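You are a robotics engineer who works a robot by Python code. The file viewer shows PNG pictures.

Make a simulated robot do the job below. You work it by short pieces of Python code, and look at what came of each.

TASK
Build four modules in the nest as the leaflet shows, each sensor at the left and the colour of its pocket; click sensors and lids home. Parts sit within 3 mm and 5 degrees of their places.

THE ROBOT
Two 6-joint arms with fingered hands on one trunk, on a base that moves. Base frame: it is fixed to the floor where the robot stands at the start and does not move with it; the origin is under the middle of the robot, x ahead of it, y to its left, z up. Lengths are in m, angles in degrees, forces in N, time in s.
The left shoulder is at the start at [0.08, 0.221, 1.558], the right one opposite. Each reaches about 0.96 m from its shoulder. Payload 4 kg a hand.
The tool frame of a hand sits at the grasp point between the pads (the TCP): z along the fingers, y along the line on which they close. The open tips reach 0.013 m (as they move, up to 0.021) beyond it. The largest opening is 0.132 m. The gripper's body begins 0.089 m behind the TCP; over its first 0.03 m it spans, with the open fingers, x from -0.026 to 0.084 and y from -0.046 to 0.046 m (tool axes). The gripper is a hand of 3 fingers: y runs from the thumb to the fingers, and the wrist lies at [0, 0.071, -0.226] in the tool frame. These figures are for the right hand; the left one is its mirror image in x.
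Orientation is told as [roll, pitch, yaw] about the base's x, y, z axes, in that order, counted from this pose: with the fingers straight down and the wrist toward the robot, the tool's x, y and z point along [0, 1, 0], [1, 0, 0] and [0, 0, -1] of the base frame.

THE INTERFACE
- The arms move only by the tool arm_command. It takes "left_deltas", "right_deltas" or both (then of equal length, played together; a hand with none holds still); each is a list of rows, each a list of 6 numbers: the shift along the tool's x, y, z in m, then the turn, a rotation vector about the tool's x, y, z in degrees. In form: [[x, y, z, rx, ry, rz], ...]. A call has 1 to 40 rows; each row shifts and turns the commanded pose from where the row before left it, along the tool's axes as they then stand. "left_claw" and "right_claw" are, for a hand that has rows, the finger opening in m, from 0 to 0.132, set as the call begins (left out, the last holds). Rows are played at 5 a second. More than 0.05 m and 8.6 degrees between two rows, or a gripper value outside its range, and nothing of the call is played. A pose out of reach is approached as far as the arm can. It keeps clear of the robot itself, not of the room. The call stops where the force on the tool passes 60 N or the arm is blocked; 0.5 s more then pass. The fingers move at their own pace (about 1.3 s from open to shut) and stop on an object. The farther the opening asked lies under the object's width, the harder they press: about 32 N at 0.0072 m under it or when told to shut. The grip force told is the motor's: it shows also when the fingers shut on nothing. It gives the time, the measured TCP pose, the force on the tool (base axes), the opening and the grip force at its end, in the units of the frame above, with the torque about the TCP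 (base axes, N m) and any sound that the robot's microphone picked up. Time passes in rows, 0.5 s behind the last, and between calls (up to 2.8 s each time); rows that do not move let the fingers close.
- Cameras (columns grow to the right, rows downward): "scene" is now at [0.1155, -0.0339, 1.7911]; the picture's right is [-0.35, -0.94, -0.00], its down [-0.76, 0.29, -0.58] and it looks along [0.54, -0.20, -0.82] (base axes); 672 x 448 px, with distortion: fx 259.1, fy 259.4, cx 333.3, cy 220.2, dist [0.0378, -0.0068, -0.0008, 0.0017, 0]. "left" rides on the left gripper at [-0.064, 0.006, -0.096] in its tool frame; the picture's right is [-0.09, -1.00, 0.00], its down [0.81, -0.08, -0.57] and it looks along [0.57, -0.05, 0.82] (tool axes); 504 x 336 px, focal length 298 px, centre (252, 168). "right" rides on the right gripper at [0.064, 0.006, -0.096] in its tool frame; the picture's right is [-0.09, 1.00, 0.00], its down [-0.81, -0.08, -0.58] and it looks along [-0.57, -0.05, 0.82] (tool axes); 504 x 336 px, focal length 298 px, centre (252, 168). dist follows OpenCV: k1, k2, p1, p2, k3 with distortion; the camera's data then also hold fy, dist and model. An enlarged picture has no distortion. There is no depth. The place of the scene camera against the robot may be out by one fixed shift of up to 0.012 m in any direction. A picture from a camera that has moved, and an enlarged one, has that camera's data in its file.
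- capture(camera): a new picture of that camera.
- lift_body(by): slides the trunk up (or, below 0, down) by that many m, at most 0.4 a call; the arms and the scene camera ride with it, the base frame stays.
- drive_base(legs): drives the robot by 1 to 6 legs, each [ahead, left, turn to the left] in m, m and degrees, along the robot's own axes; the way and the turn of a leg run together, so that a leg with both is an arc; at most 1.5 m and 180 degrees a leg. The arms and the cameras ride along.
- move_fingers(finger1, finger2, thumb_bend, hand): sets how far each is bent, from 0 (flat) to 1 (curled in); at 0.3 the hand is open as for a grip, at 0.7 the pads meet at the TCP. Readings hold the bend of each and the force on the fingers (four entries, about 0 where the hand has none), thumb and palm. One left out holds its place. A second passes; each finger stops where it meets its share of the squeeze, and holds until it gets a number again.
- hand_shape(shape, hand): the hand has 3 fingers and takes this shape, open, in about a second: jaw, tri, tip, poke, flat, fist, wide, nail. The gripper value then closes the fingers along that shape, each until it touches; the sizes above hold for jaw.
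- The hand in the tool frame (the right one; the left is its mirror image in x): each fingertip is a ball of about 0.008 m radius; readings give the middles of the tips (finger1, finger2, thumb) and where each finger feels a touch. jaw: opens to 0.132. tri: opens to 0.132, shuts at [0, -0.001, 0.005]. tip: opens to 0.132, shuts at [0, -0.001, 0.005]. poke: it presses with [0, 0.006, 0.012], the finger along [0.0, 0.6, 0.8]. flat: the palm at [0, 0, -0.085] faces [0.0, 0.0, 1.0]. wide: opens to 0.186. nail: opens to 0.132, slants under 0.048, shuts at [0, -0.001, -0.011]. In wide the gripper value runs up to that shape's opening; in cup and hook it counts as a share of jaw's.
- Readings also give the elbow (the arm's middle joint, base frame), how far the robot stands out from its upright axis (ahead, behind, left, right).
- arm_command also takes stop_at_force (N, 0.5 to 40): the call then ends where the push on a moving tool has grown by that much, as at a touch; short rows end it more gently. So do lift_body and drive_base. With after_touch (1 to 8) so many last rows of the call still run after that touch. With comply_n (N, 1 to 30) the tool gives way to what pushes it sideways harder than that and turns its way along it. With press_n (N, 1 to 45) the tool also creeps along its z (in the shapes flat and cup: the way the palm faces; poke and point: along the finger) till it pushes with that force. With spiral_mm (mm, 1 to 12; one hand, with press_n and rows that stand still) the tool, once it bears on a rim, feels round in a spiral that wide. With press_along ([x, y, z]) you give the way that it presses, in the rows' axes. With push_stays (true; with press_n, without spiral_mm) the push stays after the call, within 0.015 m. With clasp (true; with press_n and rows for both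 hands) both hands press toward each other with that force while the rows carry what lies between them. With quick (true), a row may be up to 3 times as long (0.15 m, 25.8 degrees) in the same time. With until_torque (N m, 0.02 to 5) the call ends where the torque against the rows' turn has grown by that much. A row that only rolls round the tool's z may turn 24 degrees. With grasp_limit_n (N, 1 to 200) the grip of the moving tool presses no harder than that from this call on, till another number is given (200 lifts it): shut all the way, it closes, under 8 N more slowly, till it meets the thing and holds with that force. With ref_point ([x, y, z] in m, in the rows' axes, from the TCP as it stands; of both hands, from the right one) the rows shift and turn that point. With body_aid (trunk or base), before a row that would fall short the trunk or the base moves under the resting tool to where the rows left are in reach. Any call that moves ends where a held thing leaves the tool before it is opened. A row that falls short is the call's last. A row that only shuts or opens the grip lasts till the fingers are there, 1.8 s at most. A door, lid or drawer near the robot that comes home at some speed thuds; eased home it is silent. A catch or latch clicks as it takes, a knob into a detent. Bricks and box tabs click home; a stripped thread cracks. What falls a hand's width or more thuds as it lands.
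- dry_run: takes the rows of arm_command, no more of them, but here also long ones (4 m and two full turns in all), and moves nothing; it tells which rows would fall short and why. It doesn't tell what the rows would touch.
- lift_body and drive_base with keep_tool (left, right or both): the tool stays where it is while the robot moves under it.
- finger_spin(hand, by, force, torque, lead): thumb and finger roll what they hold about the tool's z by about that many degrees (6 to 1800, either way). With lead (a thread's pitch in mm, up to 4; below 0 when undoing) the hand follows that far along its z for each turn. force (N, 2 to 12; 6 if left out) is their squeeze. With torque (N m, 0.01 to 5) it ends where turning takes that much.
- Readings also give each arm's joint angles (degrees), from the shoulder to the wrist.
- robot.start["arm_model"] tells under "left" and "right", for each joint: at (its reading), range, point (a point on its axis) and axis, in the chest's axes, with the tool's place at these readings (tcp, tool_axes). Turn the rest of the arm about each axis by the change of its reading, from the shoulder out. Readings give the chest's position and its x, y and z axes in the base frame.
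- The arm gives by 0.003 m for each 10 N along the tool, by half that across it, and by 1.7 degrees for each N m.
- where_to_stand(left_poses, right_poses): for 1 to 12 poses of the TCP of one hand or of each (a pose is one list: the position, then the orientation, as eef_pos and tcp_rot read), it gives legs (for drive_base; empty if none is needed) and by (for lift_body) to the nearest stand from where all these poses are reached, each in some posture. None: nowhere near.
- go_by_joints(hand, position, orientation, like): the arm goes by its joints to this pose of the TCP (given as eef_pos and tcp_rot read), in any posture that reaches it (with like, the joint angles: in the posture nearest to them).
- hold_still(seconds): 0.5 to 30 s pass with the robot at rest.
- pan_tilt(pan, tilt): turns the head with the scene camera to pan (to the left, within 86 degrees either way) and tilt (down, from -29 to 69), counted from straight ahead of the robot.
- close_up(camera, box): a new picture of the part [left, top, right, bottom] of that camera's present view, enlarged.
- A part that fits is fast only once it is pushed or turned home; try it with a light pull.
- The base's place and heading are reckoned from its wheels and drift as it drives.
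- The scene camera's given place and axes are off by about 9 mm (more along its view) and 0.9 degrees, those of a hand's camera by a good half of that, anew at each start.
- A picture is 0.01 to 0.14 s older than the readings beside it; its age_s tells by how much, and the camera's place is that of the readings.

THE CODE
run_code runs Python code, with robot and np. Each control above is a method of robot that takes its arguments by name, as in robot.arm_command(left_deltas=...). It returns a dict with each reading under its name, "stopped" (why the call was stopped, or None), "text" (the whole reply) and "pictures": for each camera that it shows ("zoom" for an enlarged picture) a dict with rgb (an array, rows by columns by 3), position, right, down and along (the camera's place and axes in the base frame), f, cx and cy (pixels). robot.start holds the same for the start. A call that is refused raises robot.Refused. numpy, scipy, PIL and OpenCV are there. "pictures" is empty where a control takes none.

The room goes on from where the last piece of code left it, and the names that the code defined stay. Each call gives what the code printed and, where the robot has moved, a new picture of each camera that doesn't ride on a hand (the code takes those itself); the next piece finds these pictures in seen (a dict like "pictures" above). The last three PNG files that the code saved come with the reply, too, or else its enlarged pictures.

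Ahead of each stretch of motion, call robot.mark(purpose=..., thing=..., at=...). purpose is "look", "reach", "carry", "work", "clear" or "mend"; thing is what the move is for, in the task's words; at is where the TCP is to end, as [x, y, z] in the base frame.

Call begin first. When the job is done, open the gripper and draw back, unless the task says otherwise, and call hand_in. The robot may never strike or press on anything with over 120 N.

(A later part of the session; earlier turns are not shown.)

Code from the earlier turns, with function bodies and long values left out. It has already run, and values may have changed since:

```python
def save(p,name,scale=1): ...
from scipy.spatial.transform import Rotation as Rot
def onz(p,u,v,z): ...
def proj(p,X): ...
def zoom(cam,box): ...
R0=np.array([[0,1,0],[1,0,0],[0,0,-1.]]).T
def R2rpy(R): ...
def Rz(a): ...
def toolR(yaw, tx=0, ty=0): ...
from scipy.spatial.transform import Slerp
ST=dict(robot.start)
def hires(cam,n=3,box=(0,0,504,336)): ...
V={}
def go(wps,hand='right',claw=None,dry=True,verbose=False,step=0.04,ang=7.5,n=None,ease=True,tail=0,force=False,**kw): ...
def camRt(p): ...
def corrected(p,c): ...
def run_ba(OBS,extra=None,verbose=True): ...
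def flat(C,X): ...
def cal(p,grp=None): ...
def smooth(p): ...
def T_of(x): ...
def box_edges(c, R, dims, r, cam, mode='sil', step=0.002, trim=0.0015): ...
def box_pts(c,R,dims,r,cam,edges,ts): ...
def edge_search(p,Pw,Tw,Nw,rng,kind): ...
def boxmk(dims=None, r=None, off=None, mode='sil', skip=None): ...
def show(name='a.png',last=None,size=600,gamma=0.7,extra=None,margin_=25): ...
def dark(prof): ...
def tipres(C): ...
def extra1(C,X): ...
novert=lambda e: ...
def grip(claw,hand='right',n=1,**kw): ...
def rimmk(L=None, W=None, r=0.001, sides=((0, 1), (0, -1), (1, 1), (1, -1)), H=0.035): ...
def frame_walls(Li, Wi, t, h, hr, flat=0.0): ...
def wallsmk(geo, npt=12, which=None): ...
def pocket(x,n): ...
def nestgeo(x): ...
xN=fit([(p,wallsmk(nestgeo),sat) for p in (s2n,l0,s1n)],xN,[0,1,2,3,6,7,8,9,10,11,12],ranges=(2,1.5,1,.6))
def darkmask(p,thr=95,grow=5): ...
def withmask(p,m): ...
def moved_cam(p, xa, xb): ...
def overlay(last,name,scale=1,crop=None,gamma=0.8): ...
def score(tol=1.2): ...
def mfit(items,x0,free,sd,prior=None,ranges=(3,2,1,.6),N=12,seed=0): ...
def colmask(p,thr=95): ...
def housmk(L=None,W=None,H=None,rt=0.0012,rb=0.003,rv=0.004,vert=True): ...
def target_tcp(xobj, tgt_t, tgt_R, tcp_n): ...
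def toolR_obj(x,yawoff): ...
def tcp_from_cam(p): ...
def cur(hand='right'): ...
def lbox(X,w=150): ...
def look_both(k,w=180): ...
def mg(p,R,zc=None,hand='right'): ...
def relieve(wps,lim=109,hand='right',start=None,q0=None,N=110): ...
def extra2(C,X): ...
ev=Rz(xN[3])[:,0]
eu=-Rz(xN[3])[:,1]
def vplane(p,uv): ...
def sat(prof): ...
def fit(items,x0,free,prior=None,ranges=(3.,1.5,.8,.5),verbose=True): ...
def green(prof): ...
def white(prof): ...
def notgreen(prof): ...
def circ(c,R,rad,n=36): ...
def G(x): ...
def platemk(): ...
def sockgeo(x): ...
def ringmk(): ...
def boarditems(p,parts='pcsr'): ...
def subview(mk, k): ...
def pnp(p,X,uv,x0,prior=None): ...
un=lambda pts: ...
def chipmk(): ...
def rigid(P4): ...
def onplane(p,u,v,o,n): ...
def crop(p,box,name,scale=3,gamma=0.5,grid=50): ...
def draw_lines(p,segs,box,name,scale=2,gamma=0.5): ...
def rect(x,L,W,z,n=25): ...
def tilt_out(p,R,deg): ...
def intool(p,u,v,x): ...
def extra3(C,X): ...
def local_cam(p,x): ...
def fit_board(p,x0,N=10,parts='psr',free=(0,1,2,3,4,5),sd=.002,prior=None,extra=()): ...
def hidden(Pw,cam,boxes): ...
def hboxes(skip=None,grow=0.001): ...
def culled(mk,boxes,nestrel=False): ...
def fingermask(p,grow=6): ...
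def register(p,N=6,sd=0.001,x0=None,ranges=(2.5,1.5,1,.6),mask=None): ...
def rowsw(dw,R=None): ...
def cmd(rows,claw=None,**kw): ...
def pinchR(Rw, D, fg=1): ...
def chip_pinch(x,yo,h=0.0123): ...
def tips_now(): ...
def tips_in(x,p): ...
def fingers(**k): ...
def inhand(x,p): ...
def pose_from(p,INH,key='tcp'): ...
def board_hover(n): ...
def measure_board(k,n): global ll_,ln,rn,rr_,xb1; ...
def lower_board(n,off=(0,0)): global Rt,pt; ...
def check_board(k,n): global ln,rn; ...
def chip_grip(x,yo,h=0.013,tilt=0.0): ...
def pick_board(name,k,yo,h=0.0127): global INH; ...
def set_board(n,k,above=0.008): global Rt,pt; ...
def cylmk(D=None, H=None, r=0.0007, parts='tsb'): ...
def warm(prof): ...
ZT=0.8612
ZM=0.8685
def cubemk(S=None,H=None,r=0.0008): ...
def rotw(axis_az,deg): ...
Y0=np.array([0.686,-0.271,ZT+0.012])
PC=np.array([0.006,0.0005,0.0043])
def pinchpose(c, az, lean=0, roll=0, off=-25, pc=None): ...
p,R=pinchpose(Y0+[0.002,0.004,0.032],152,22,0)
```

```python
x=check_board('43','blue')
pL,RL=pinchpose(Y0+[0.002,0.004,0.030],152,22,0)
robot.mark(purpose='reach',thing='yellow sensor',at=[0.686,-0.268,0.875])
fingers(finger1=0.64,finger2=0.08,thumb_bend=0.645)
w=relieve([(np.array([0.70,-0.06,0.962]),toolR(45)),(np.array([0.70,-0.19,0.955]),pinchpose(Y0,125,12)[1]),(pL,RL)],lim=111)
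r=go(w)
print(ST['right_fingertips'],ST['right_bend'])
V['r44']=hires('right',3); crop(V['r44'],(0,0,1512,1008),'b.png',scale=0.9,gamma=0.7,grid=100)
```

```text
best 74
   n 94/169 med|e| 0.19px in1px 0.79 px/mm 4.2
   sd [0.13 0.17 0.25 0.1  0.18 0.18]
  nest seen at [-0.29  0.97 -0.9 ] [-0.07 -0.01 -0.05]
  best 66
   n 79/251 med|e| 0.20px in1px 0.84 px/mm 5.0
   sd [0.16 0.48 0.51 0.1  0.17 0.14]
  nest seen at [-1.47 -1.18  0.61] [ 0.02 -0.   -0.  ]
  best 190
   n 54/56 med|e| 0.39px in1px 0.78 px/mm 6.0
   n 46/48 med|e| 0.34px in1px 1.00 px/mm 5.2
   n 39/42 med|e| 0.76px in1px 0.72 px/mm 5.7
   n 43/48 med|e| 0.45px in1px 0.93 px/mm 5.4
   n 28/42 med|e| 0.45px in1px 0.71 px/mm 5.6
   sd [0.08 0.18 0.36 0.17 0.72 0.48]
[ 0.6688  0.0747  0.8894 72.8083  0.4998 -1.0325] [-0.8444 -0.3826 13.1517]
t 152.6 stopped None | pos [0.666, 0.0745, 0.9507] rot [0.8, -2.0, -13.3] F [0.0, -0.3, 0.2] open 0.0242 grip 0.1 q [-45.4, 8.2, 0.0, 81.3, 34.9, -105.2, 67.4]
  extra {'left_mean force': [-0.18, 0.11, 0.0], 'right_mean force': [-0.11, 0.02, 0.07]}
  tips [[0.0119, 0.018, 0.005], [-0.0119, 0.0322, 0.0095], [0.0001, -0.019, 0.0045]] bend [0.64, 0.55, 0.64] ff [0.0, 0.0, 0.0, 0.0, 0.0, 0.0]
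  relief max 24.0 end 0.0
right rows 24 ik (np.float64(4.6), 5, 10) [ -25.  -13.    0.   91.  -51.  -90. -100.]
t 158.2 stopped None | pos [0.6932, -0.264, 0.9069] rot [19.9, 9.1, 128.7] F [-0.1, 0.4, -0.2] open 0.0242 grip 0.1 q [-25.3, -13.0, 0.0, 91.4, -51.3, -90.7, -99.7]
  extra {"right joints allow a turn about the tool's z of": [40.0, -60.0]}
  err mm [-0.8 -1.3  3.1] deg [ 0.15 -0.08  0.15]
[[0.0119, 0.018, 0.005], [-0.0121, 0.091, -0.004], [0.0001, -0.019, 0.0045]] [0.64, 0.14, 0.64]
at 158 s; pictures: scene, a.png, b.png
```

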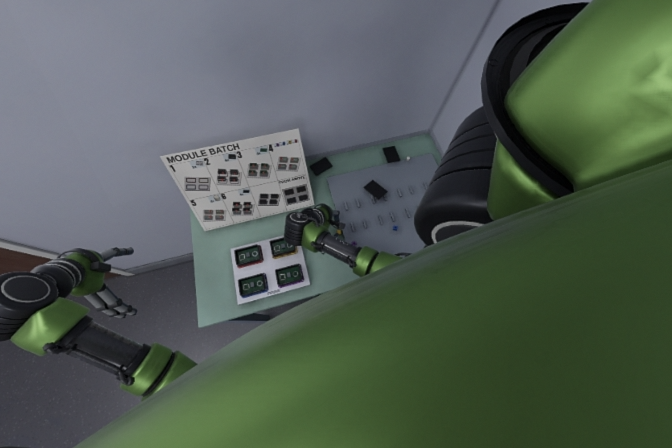

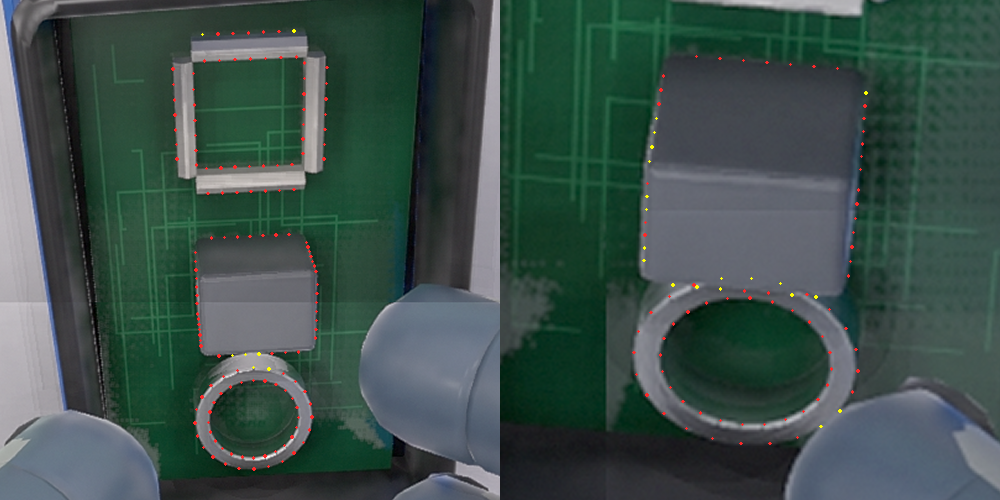

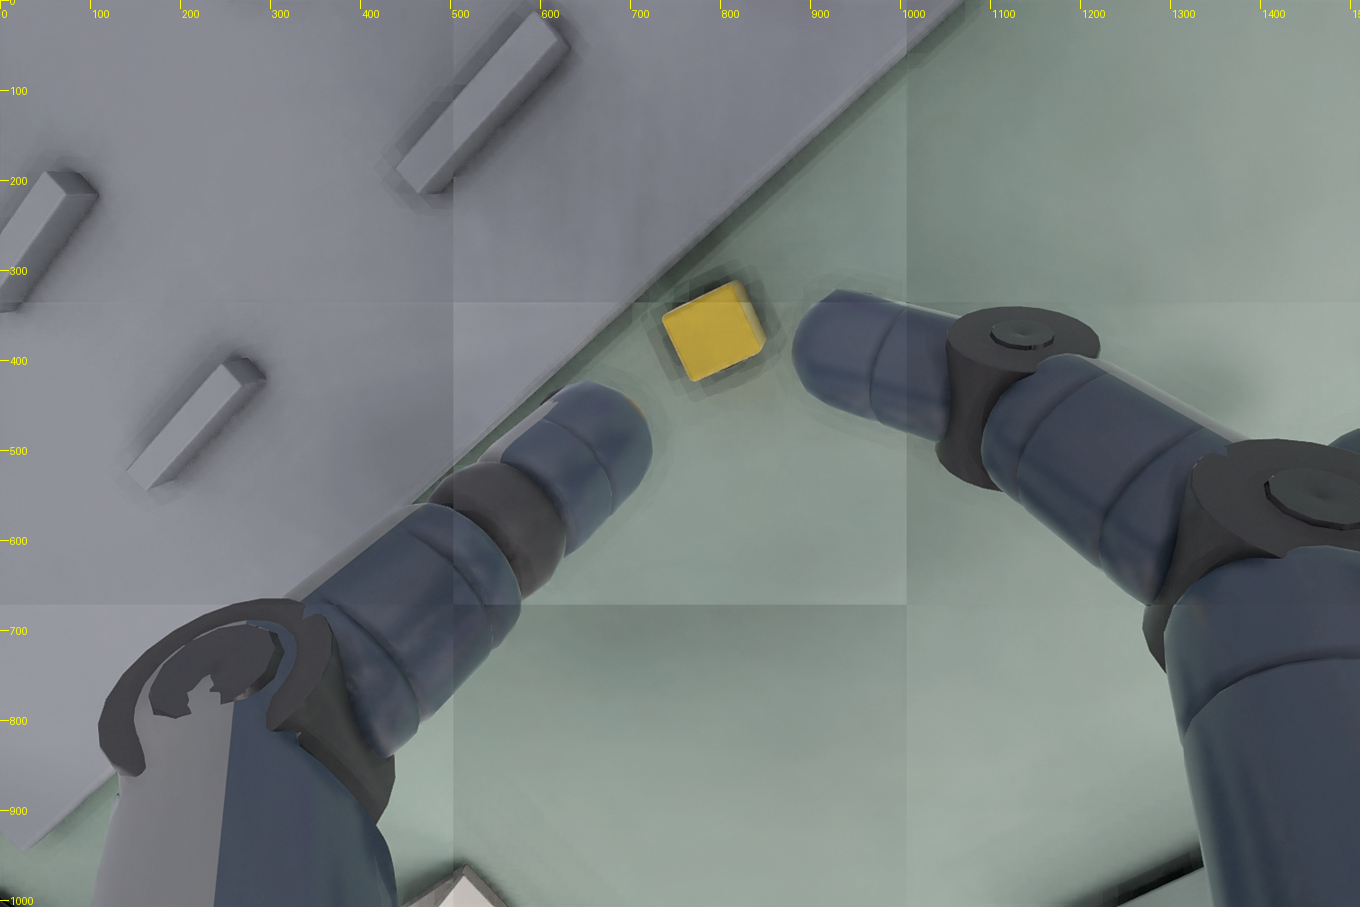

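```python
q=cal(V['r44']); X=onz(q,793,365,ZT+0.014); print(X)
z=zoom('right',[222,94,306,150]); save(z,'a.png',1.6)
V['l44']=hires('left',1,lbox(X,84)); save(V['l44'],'b.png',1.6)
def yel(prof): return 150*(0.5*(prof[...,0]+prof[...,1])-prof[...,2])/(prof.max(-1)+15)
x0=np.r_[X[:2],ZT,62,0,0,0.013,0.014,0.014,0.0008]
xy=mfit([(q,boxmk(),yel)],x0,[0,1,3,6,7],{0:.001,1:.001,3:5},N=8,ranges=(2,1.2,.7,.4)); print(xy); show('c.png')
e1=onz(q,760,252,ZM); e2=onz(q,520,468,ZM); d=e2-e1; print('mat edge',e1,e2,np.degrees(np.arctan2(d[1],d[0])))
n_=np.array([-d[1],d[0],0]); n_/=np.linalg.norm(n_); print('centre from edge',(xy[:3]-e1)@n_)
```

```text
[ 0.6859 -0.2768  0.8752]
  best 59
   n 60/60 med|e| 0.26px in1px 0.97 px/mm 6.0
   sd [0.09 0.07 0.89 0.15 0.17]
[ 0.6872 -0.2765  0.8612 59.571   0.      0.      0.013   0.0143  0.014   0.0008]
mat edge [ 0.6752 -0.2916  0.8685] [ 0.731  -0.3079  0.8685] -16.214634964549408
centre from edge 0.01793148405365008
at 158 s; pictures: a.png, b.png, c.png
```

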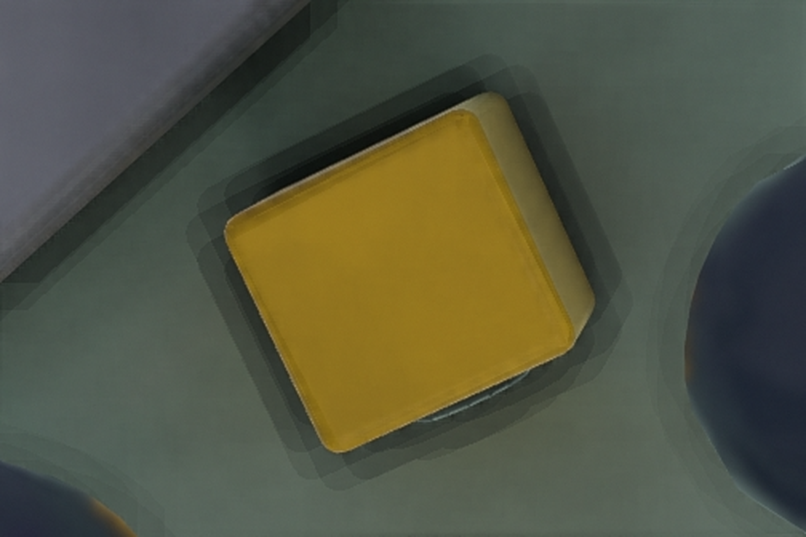

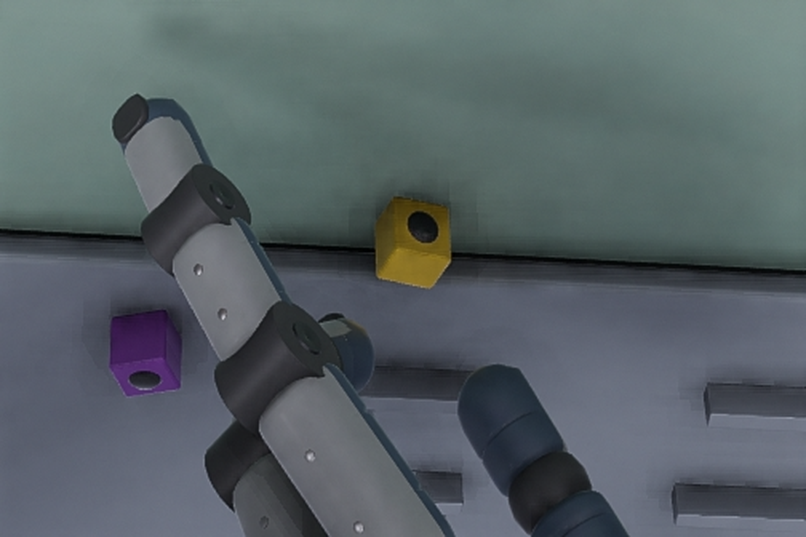

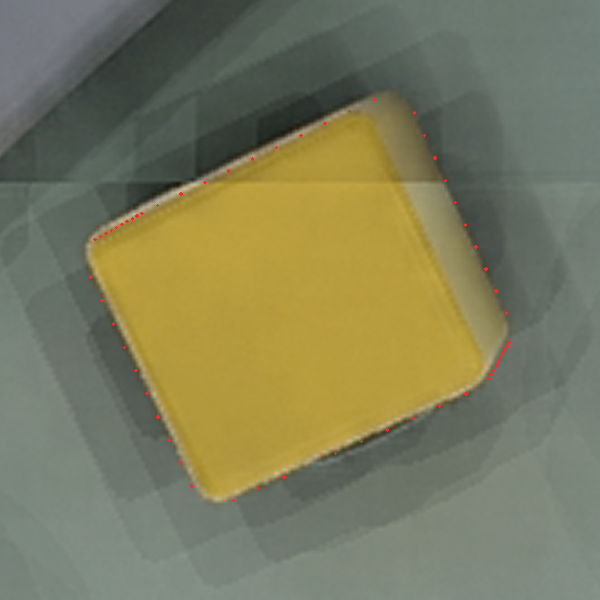

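```python
def handpts(p,R):
    return np.round(p+np.array(ST['right_fingertips'])@R.T-[0,0,ZT],4)
lensd=np.array([np.cos(np.radians(59.6)),np.sin(np.radians(59.6)),0])
cY=xy[:3]+[0,0,0.0112]+0.0008*lensd
pG,RG=pinchpose(cY,149.6,14,4.5); print(handpts(pG,RG),mg(pG,RG))
r=go([(pG+[0,0,0.012],RG),(pG,RG)],step=0.012,stop_at_force=3)
print(ST['right_fingertips'],ST['right_bend'],ST['right_finger forces'])
V['r45']=hires('right',3); V['l45']=hires('left',1,lbox(cY,84)); q=cal(V['r45']); ql=cal(V['l45'])
x1=mfit([(q,boxmk(),yel)],xy,[0,1,3],{0:.001,1:.001,3:2},N=6,ranges=(2,1.2,.7,.4)); print(x1)
print(tips_in(x1,q)); crop(V['r45'],(500,250,1100,650),'a.png',scale=1.5,gamma=0.7); save(V['l45'],'b.png',1.6)
```

```text
[[ 0.6727 -0.2649  0.0115]
 [ 0.6512 -0.1906  0.0119]
 [ 0.7035 -0.2884  0.0101]] 34(j5,el90)
right rows 5 ik (np.float64(25.9), 5, 0) [ -17.  -14.    0.   90.  -44.  -81. -100.]
t 160.3 stopped stopped in row 5 (right hand): the force on the tool changed by as much as was asked; the commanded pose now lies on the row's line, as far along as the tool got | pos [0.6942, -0.2717, 0.881] rot [14.6, 2.0, 125.3] F [0.0, -0.2, 1.1] open 0.0234 grip 0.1 q [-17.1, -14.3, 0.0, 90.9, -44.7, -81.8, -100.2]
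  extra {'right_touch': [None, None, [0.0025, -0.0196, 0.0145]], "right joints allow a turn about the tool's z of": [60.0, -50.0], 'stopped in row 5 (right hand)': "the force on the tool changed by as much as was asked; the commanded pose now lies on the row's line, as far along as the tool got"}
  err mm [0.3 0.9 6.1] deg [-0.22 -0.21 -0.02]
[[0.0119, 0.018, 0.005], [-0.0119, 0.0915, -0.0037], [0.0001, -0.019, 0.0045]] [0.64, 0.11, 0.64] [0.0, 0.0, 0.0, 0.1, 0.4, 0.1]
  best 44
   n 60/60 med|e| 0.40px in1px 0.63 px/mm 7.3
   sd [0.1  0.09 1.07]
[ 0.687  -0.2749  0.8612 59.142   0.      0.      0.013   0.0143  0.014   0.0008]
[[  2.2  17.6  17.5]
 [ 54.9  74.7  17.3]
 [ -2.2 -21.   16.3]]
at 160 s; pictures: scene, a.png, b.png
```

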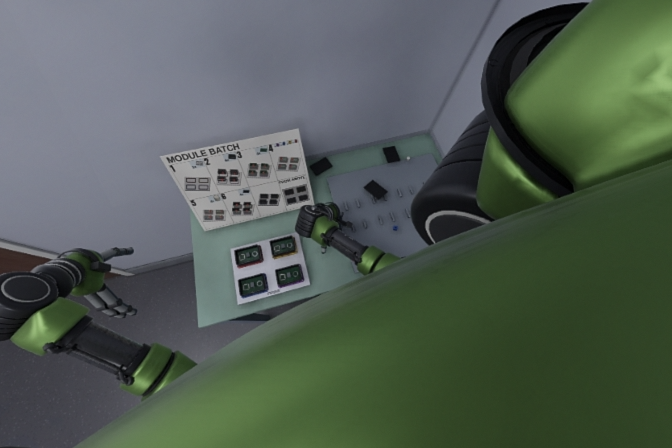

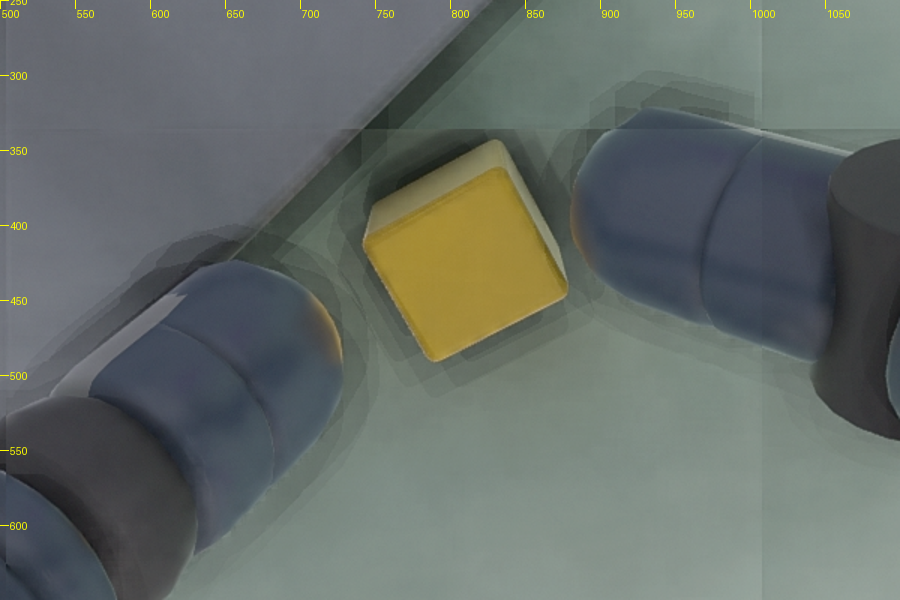

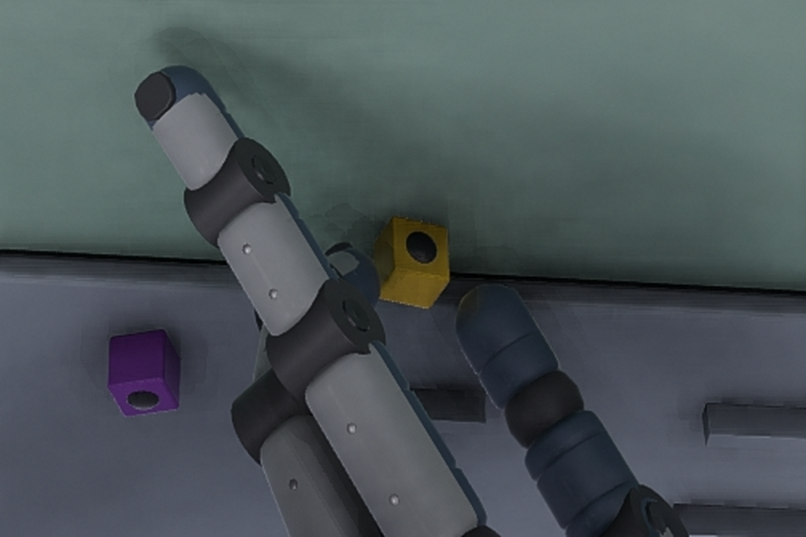

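```python
q4,q5,l4,l5=cal(V['r44']),cal(V['r45']),cal(V['l44']),cal(V['l45'])
for nm,its in dict(rr=[q4,q5],r5l=[q5,l5],r4l=[q4,l4]).items():
    x=mfit([(a,boxmk(),yel) for a in its],xy,[0,1,2,3,6,7],{0:.001,1:.001,2:.002,3:2},N=6,ranges=(3,1.5,.7,.4)); print(nm,x)
x=mfit([(q5,boxmk(),yel)],np.r_[xy[:6],.013,.014,.014,.0008],[0,1,2,3],{0:.001,1:.001,2:.003,3:2},N=6,ranges=(3,1.5,.7,.4)); print('single',x)
p_,R_=q5['tcp']; print('tcp',p_,ST['right_eef_pos'],'touch',p_+R_@np.array(ST['right_touch'][2]))
print(proj(q5,p_+R_@np.array(ST['right_touch'][2])),proj(q5,p_+np.array(ST['right_fingertips'])@R_.T))
for uv in [(815,252),(662,418)]: print(onz(q5,*uv,ZM),(onz(q5,*uv,ZM)-e1)@n_)
crop(V['r45'],(400,300,800,600),'a.png',scale=2.5,gamma=0.6)
z=hires('left',1,lbox(cY+[0.01,-0.008,0],48)); save(z,'b.png',2)
```

```text
best 101
   n 55/60 med|e| 0.25px in1px 0.82 px/mm 6.3
   n 56/60 med|e| 0.24px in1px 0.79 px/mm 7.8
   sd [0.12 0.05 0.5  0.74 0.11 0.14]
rr [ 0.6858 -0.276   0.8675 59.2445  0.      0.      0.0125  0.0128  0.014   0.0008]
  best 74
   n 27/60 med|e| 0.25px in1px 0.96 px/mm 7.4
   n 57/60 med|e| 0.26px in1px 0.81 px/mm 2.7
   sd [0.13 0.1  0.17 1.3  0.17 0.26]
r5l [ 0.6878 -0.2758  0.8627 59.8703  0.      0.      0.0132  0.0146  0.014   0.0008]
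  best 103
   n 55/60 med|e| 0.28px in1px 0.98 px/mm 6.0
   n 56/60 med|e| 0.36px in1px 0.82 px/mm 2.7
   sd [0.09 0.08 0.19 0.95 0.15 0.19]
r4l [ 0.687  -0.2764  0.8611 59.4498  0.      0.      0.013   0.014   0.014   0.0008]
  best 40
   n 60/60 med|e| 0.29px in1px 0.92 px/mm 7.5
   sd [0.19 0.12 0.74 0.94]
single [ 0.6865 -0.2752  0.8634 59.2761  0.      0.      0.013   0.014   0.014   0.0008]
tcp [ 0.6938 -0.2712  0.8812] [0.6942, -0.2717, 0.881] touch [ 0.7005 -0.2911  0.8685]
[[659.8083 439.2682]] [[ 947.2812  386.4755]
 [1547.437   535.4001]
 [ 661.1121  494.0202]]
[ 0.6683 -0.2855  0.8685] 0.0039282290715401905
[ 0.6976 -0.2923  0.8685] 0.0056684265475081715
at 160 s; pictures: a.png, b.png
```

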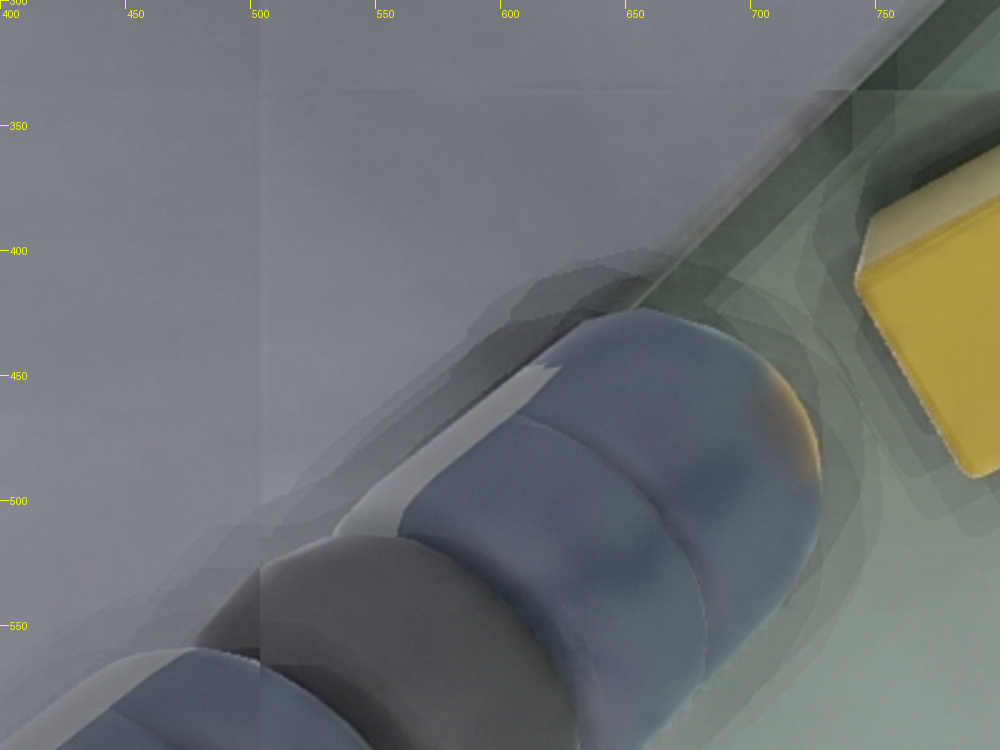

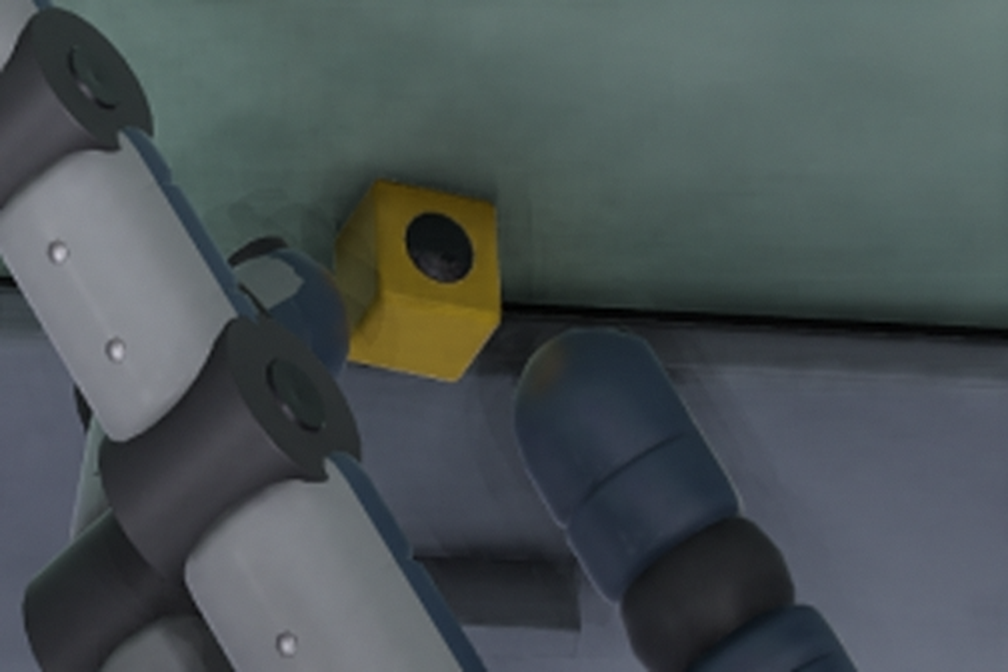

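```python
al=np.array([np.cos(np.radians(149.4)),np.sin(np.radians(149.4)),0])
r=cmd(rowsw([0.003*lensd+0.0015*al,[0,0,-0.003]]),stop_at_force=2)
r=fingers(finger1=0.70,thumb_bend=0.69)
V['r46']=hires('right',3); V['l46']=hires('left',1,lbox(cY,60)); q=cal(V['r46']); ql=cal(V['l46'])
print(r.get('right_touch'),tips_in(x1,q)); crop(V['r46'],(500,250,1100,650),'a.png',scale=1.5,gamma=0.7); save(V['l46'],'b.png',1.6)
```

```text
t 161.4 stopped None | pos [0.6944, -0.2674, 0.878] rot [14.5, 2.0, 125.3] F [-0.5, 0.2, -0.5] open 0.0237 grip 0.1 q [-17.9, -13.9, 0.0, 90.0, -44.6, -82.0, -99.2]
  extra {"right joints allow a turn about the tool's z of": [60.0, -60.0]}
  tips [[0.0119, 0.018, 0.005], [-0.012, 0.0922, -0.003], [0.0001, -0.019, 0.0045]] ff [0.0, 0.1, 0.0, 0.0, 0.0, 0.0]
t 163.5 stopped None | pos [0.6955, -0.2685, 0.8776] rot [14.5, 2.0, 125.3] F [1.1, 0.2, 1.5] open 0.0134 grip 2.2 q [-18.0, -13.9, 0.0, 89.9, -44.6, -82.0, -99.2]
  extra {'left_mean force': [-0.01, 0.1, -0.07], 'right_mean force': [-0.1, -0.28, 0.35], 'right_touch': [[0.0078, 0.0105, 0.0061], None, [0.0036, -0.004, 0.0059]]}
  tips [[0.0117, 0.0154, 0.0072], [-0.0125, 0.0886, -0.001], [-0.0002, -0.0095, 0.0041]] bend [0.65, 0.14, 0.69] ff [1.6, 0.1, 0.0, 0.0, 2.3, 0.0]
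[[0.0078, 0.0105, 0.0061], None, [0.0036, -0.004, 0.0059]] [[  4.4  16.5  12.2]
 [ 57.3  73.2  11.4]
 [  5.6 -11.2  13.1]]
at 164 s; pictures: scene, a.png, b.png
```

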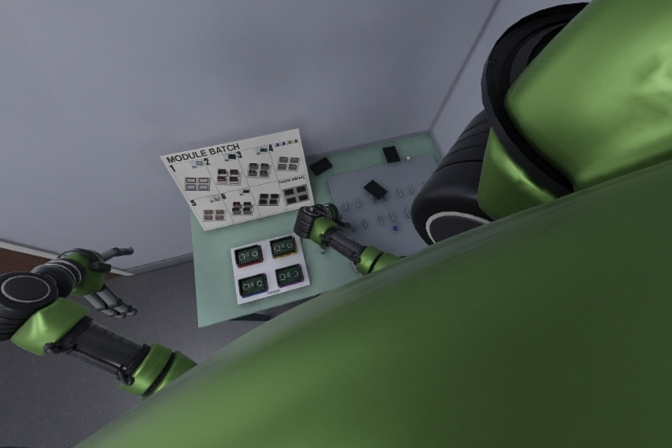

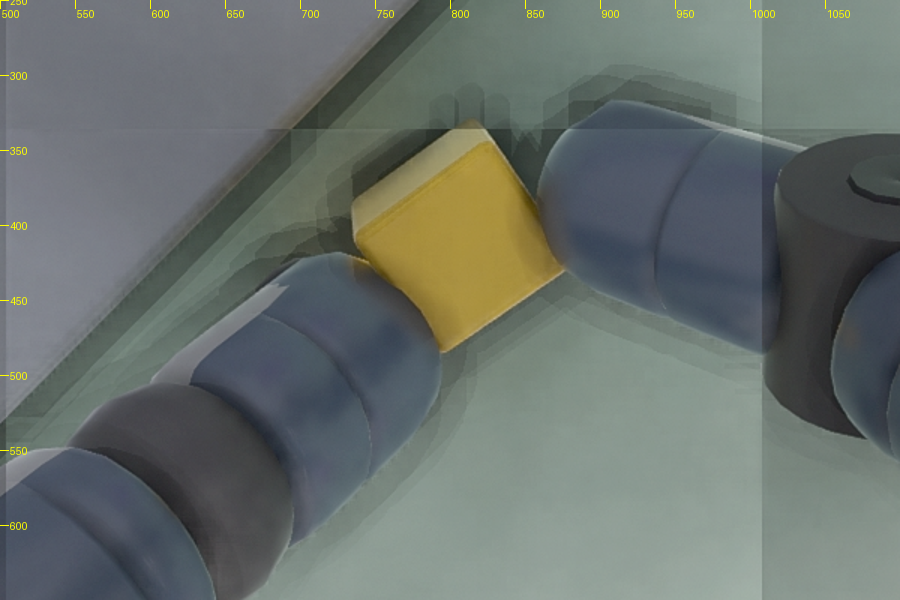

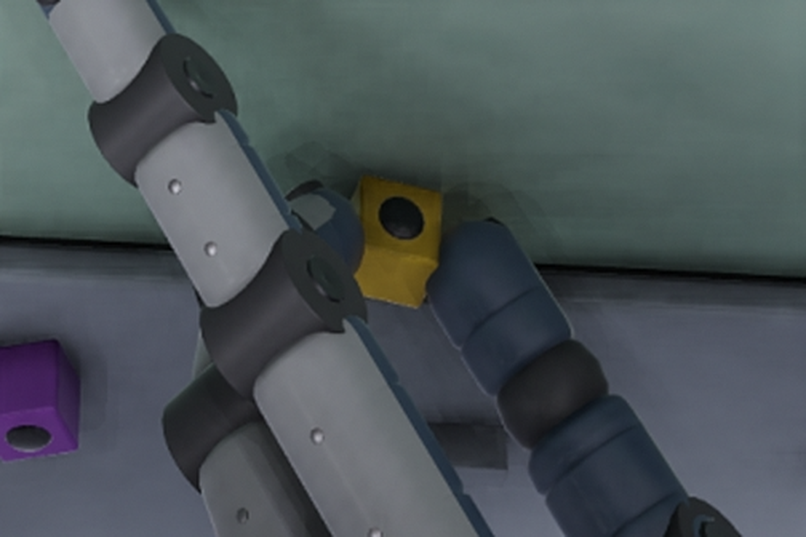

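```python
qm=withmask(q,fingermask(q,3)); lm=withmask(ql,fingermask(ql,3))
SD=(0.013,0.014,0.014)
x2=mfit([(qm,boxmk(SD,0.0008),yel),(ql,boxmk(SD,0.0008),yel)],np.r_[x1[:3]+0.002*al,66,0,0],[0,1,2,3,4,5],{0:.001,1:.001,2:.001,3:3},prior={4:(0,4),5:(0,4)},N=10,ranges=(2,1.2,.7,.4)); print(x2); show('a.png',size=500)
print(tips_in(x2,q))
INH=inhand(x2,q)
def uvz(u,v,z): return u*eu+v*ev+np.array([0,0,z])
def corners(t,R,D): return t+(np.array([[a*D[0]/2,b*D[1]/2,c*D[2]] for a in(-1,1) for b in(-1,1) for c in(0,1)]))@R.T
for rot in (60,63,66):
    Rc=Rz(74.6)@Rot.from_euler('y',-rot,degrees=True).as_matrix()    # body x = lens direction
    Rt=Rc@INH[1].T; tc=uvz(0.76,-0.02,0); tc[2]=ZT-corners(np.zeros(3),Rc,SD)[:,2].min(); pt=tc-Rt@INH[0]
    cam=[pt+Rt@np.array(a) for a in [(.0737,-.009,-.089),(.0737,.021,-.089),(.084,-.009,-.104),(.084,.021,-.104),(.028,-.046,-.089),(.028,.046,-.089)]]
    print(rot,R2rpy(Rt).round(1),mg(pt,Rt),'tips',handpts(pt,Rt)[:,2],'cam',[(round(c@eu,3),round(c@ev,3),round(c[2]-ZT,3)) for c in cam])
```

```text
best 74
   n 46/60 med|e| 0.59px in1px 0.74 px/mm 7.6
   n 43/60 med|e| 0.26px in1px 0.86 px/mm 3.8
   sd [0.14 0.15 0.14 1.06 0.9  1.17]
[ 0.6861 -0.2737  0.8618 66.2164 -4.799   4.1736]
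[[  4.8  13.4  13.1]
 [ 64.1  62.7  20.8]
 [  2.5 -14.2  11.6]]
60 [-44.5 -28.8 151.8] 1(j6,el84) tips [0.0163 0.0716 0.0136] cam [(np.float64(0.755), np.float64(-0.145), np.float64(0.027)), (np.float64(0.729), np.float64(-0.139), np.float64(0.041)), (np.float64(0.752), np.float64(-0.163), np.float64(0.03)), (np.float64(0.727), np.float64(-0.157), np.float64(0.044)), (np.float64(0.808), np.float64(-0.124), np.float64(0.037)), (np.float64(0.73), np.float64(-0.106), np.float64(0.081))]
63 [-47.8 -29.4 153.5] -13(j6,el81) tips [0.016  0.0724 0.0133] cam [(np.float64(0.755), np.float64(-0.146), np.float64(0.02)), (np.float64(0.729), np.float64(-0.141), np.float64(0.035)), (np.float64(0.752), np.float64(-0.164), np.float64(0.022)), (np.float64(0.727), np.float64(-0.159), np.float64(0.037)), (np.float64(0.808), np.float64(-0.126), np.float64(0.032)), (np.float64(0.73), np.float64(-0.11), np.float64(0.077))]
66 [-51.2 -29.9 155.1] -10(j6,el78) tips [0.0157 0.073  0.0129] cam [(np.float64(0.755), np.float64(-0.147), np.float64(0.014)), (np.float64(0.729), np.float64(-0.143), np.float64(0.029)), (np.float64(0.752), np.float64(-0.165), np.float64(0.015)), (np.float64(0.727), np.float64(-0.161), np.float64(0.03)), (np.float64(0.808), np.float64(-0.127), np.float64(0.026)), (np.float64(0.73), np.float64(-0.114), np.float64(0.072))]
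at 164 s; pictures: a.png
```

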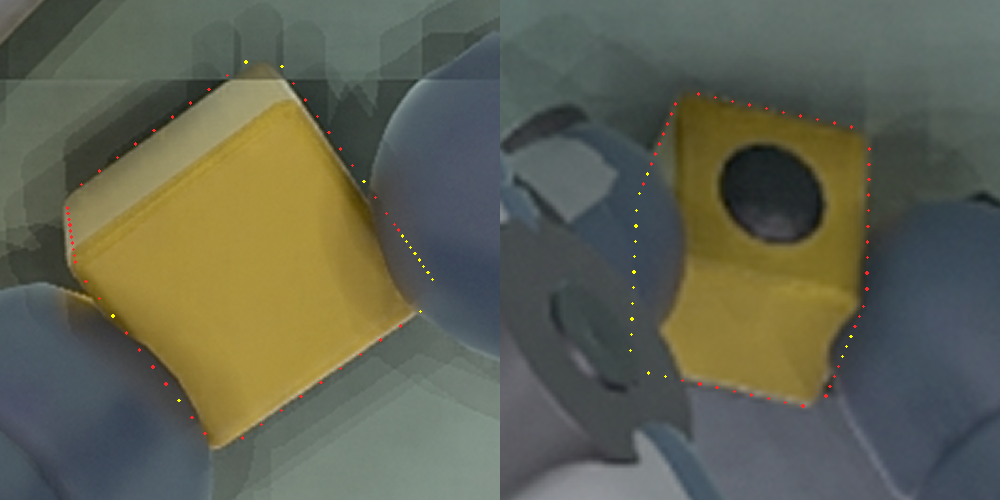

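```python
def setdown(u,v,az,rot,rl=0):
    Rc=Rz(az)@Rot.from_euler('x',rl,degrees=True).as_matrix()@Rot.from_euler('y',-rot,degrees=True).as_matrix()
    Rt=Rc@INH[1].T; tc=uvz(u,v,0); tc[2]=ZT-corners(np.zeros(3),Rc,SD)[:,2].min(); return tc-Rt@INH[0],Rt
for u,v in [(0.76,-0.02),(0.79,-0.01),(0.72,0.0),(0.78,0.01)]:
  for az in (40,50,60):
    pt,Rt=setdown(u,v,az,58,-3)
    cam=np.array([pt+Rt@np.array(a) for a in [(.0737,-.009,-.089),(.0737,.021,-.089),(.084,-.009,-.104),(.084,.021,-.104)]])
    p2,R2=pinchpose(uvz(u,v,ZT+.016),az+90); idle=p2+R2@[-.012,.092,-.003]
    print(u,v,az,mg(pt,Rt),'cam u',np.round(cam@eu,3),'v',np.round(cam@ev,3),'h',np.round(cam[:,2]-ZT,3),'| regrip',mg(p2,R2),'idle',round(idle@eu,3),round(idle@ev,3))
print('purple',np.array([0.6213,-0.300,0])@eu,np.array([0.6213,-0.300,0])@ev,'c1',np.array([0.56,-0.309,0])@eu,np.array([0.56,-0.309,0])@ev,'nest',xN[:3]@eu,xN[:3]@ev)
c_=onz(q4,465,867,ZT+0.015); print('nest corner',c_@eu,c_@ev)
```

```text
0.76 -0.02 40 37(j1,el94) cam u [0.684 0.666 0.672 0.654] v [-0.119 -0.098 -0.132 -0.112] h [0.031 0.044 0.034 0.047] | regrip 28(j5,el89) idle 0.729 0.068
0.76 -0.02 50 32(j6,el92) cam u [0.702 0.681 0.692 0.671] v [-0.13  -0.114 -0.145 -0.129] h [0.031 0.044 0.034 0.047] | regrip 34(j5,el91) idle 0.714 0.061
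0.76 -0.02 60 16(j6,el90) cam u [0.722 0.698 0.715 0.691] v [-0.139 -0.126 -0.155 -0.142] h [0.031 0.044 0.034 0.047] | regrip 41(j5,el93) idle 0.701 0.052
0.79 -0.01 40 41(j1,el92) cam u [0.714 0.696 0.702 0.684] v [-0.109 -0.088 -0.122 -0.102] h [0.031 0.044 0.034 0.047] | regrip 29(j5,el85) idle 0.759 0.078
0.79 -0.01 50 38(j6,el90) cam u [0.732 0.711 0.722 0.701] v [-0.12  -0.104 -0.135 -0.119] h [0.031 0.044 0.034 0.047] | regrip 35(j5,el87) idle 0.744 0.071
0.79 -0.01 60 21(j6,el87) cam u [0.752 0.728 0.745 0.721] v [-0.129 -0.116 -0.145 -0.132] h [0.031 0.044 0.034 0.047] | regrip 42(j5,el89) idle 0.731 0.062
0.72 0.0 40 33(j1,el96) cam u [0.644 0.626 0.632 0.614] v [-0.099 -0.078 -0.112 -0.092] h [0.031 0.044 0.034 0.047] | regrip 23(j5,el92) idle 0.689 0.088
0.72 0.0 50 35(j1,el95) cam u [0.662 0.641 0.652 0.631] v [-0.11  -0.094 -0.125 -0.109] h [0.031 0.044 0.034 0.047] | regrip 29(j5,el93) idle 0.674 0.081
0.72 0.0 60 20(j6,el93) cam u [0.682 0.658 0.675 0.651] v [-0.119 -0.106 -0.135 -0.122] h [0.031 0.044 0.034 0.047] | regrip 35(j5,el94) idle 0.661 0.072
0.78 0.01 40 40(j1,el92) cam u [0.704 0.686 0.692 0.674] v [-0.089 -0.068 -0.102 -0.082] h [0.031 0.044 0.034 0.047] | regrip 27(j5,el85) idle 0.749 0.098
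0.78 0.01 50 43(j1,el91) cam u [0.722 0.701 0.712 0.691] v [-0.1   -0.084 -0.115 -0.099] h [0.031 0.044 0.034 0.047] | regrip 33(j5,el86) idle 0.734 0.091
0.78 0.01 60 27(j6,el88) cam u [0.742 0.718 0.735 0.711] v [-0.109 -0.096 -0.125 -0.112] h [0.031 0.044 0.034 0.047] | regrip 39(j5,el88) idle 0.721 0.082
purple 0.678692925756113 -0.12405483678038237 c1 0.6219906419305893 -0.149025639910633 nest 0.6776330531170509 0.18828868328796436
nest corner 0.8513010267740817 -0.05095734147353227
at 164 s; pictures: none, as the robot has not moved
```

```python
pt,Rt=setdown(0.775,-0.03,58,59,-3); print(pt,mg(pt,Rt))
p0,R_=cur()
robot.mark(purpose='carry',thing='yellow sensor (stand it upright)',at=[float(a) for a in pt])
Rm=Slerp([0,1],Rot.from_matrix([R_,Rt]))
r=go([(p0+[0,0,0.012],R_),(0.5*(p0+pt)+[0,0,0.028],Rm(0.5).as_matrix()),(pt+[0,0,0.014],Rt),(pt+[0,0,0.006],Rt)],step=0.02,ang=7)
print(ST['right_fingertips'],ST['right_bend'],ST['right_finger forces'])
V['r47']=hires('right',3); V['l47']=hires('left',1,lbox(cur()[0],60)); q=cal(V['r47']); ql=cal(V['l47'])
qm=withmask(q,fingermask(q,3))
x3=mfit([(qm,boxmk(SD,0.0008),yel),(ql,boxmk(SD,0.0008),yel)],pose_from(q,INH),[0,1,2,3,4,5],{0:.001,1:.001,2:.001,3:3},N=10,ranges=(2,1.2,.7,.4)); print(x3,pose_from(q,INH)); show('a.png',size=500)
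print(np.round(corners(*T_of(x3),SD)[:,2]-ZT,4)); crop(V['r47'],(0,0,1512,1008),'b.png',scale=0.8,gamma=0.7,grid=100)
```

```text
[ 0.7389 -0.2465  0.8826] 14(j6,el88)
right rows 12 ik (np.float64(15.1), 6, 11) [  30.  -21.    0.   90.   36.  -42. -157.]
t 166.3 stopped None | pos [0.7381, -0.2469, 0.8881] rot [-44.1, -25.7, 135.2] F [-1.1, 0.5, 0.1] open 0.0134 grip 1.6 q [30.0, -21.0, 0.0, 90.1, 35.7, -42.3, -157.2]
  extra {'right_touch': [[0.0082, 0.0097, 0.0064], None, [0.0039, -0.0037, 0.0061]], "right joints allow a turn about the tool's z of": [140.0, 0.0]}
  err mm [ 0.2 -0.4  0.3] deg [0.06 0.06 0.23]
[[0.0116, 0.0164, 0.0077], [-0.0125, 0.0886, -0.001], [-0.0002, -0.0095, 0.0041]] [0.65, 0.14, 0.69] [1.6, 0.0, 0.0, 0.0, 1.6, 0.0]
  best 67
   n 53/60 med|e| 0.22px in1px 0.91 px/mm 7.9
   n 46/60 med|e| 0.87px in1px 0.57 px/mm 4.0
   sd [0.18 0.17 0.12 2.74 2.42 0.92]
[  0.7399  -0.2347   0.8741  62.6207  -7.336  -64.2474] [  0.7393  -0.2353   0.8735  63.0682  -5.6504 -58.8894]
[0.0074 0.0134 0.0066 0.0126 0.0191 0.0251 0.0183 0.0244]
at 166 s; pictures: scene, a.png, b.png
```

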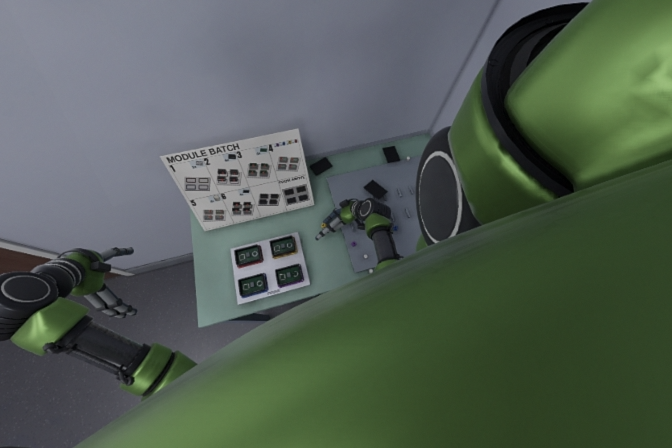

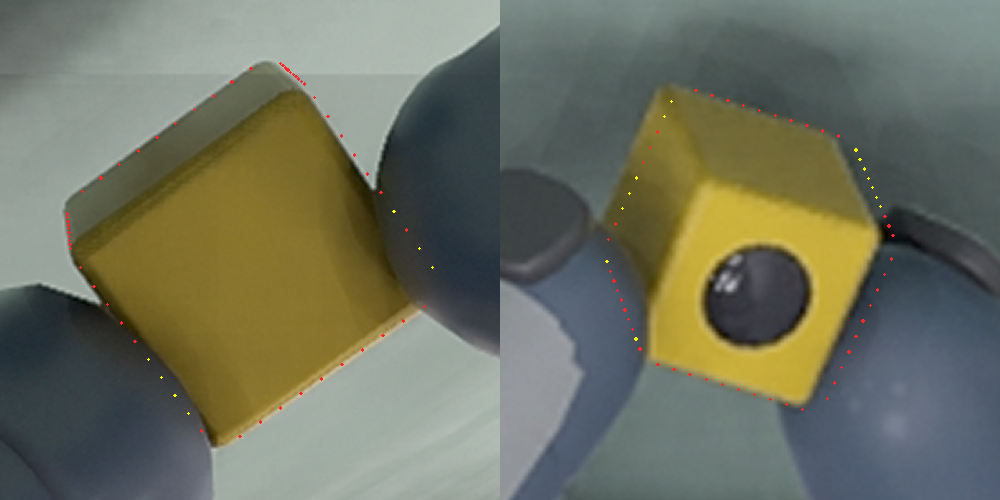

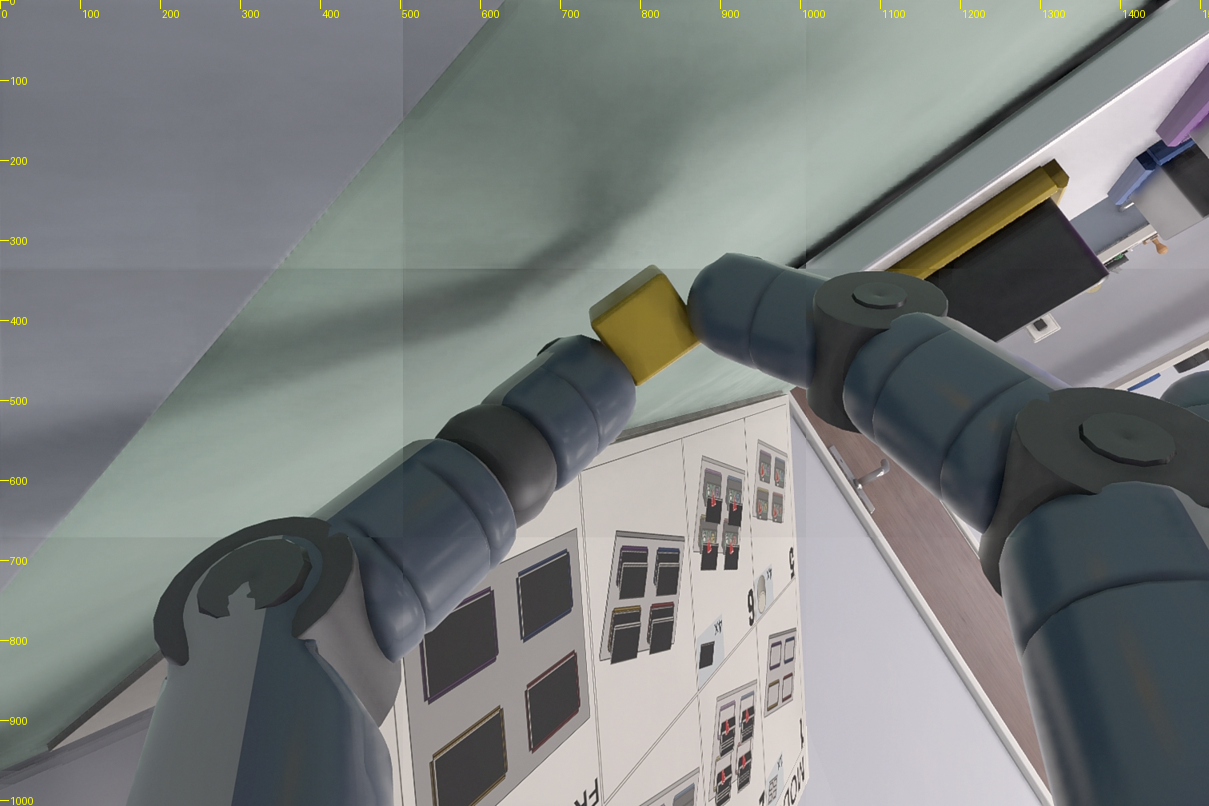

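```python
r=cmd(rowsw([[0,0,-0.004],[0,0,-0.003]]),stop_at_force=1.5)
r=fingers(finger1=0.625,thumb_bend=0.64)
V['r48']=hires('right',3); V['l48']=hires('left',1,lbox(cur()[0],60)); q=cal(V['r48']); ql=cal(V['l48'])
crop(V['r48'],(500,200,1100,600),'a.png',scale=1.5,gamma=0.7); save(V['l48'],'b.png',1.6)
```

```text
t 167.1 stopped None | pos [0.7383, -0.2461, 0.8805] rot [-44.1, -25.7, 135.1] F [-0.6, -0.8, -0.3] open 0.0134 grip 1.3 q [29.9, -20.4, 0.0, 88.5, 36.4, -41.3, -157.9]
  extra {'right_touch': [[0.0087, 0.0101, 0.0059], None, [0.0034, -0.003, 0.0055]], "right joints allow a turn about the tool's z of": [140.0, 0.0]}
  tips [[0.0116, 0.0164, 0.0077], [-0.0125, 0.0886, -0.001], [-0.0002, -0.0095, 0.0041]] ff [1.6, 0.0, 0.0, 0.0, 1.6, 0.0]
t 168.5 stopped None | pos [0.7382, -0.2461, 0.8804] rot [-44.0, -25.6, 135.1] F [0.9, 0.1, 0.3] open 0.0252 grip 0.0 q [29.9, -20.4, 0.0, 88.5, 36.3, -41.3, -157.9]
  extra {'left_mean force': [0.1, -0.46, -0.09], 'right_mean force': [-0.16, -0.01, 0.2], 'right_touch': [None, None, [0.006, -0.0186, 0.0151]]}
  tips [[0.0123, 0.02, 0.0068], [-0.0125, 0.0886, -0.001], [0.0001, -0.0171, 0.0039]] bend [0.61, 0.14, 0.65] ff [0.0, 0.0, 0.0, 0.1, 0.5, 0.0]
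at 169 s; pictures: scene, a.png, b.png
```

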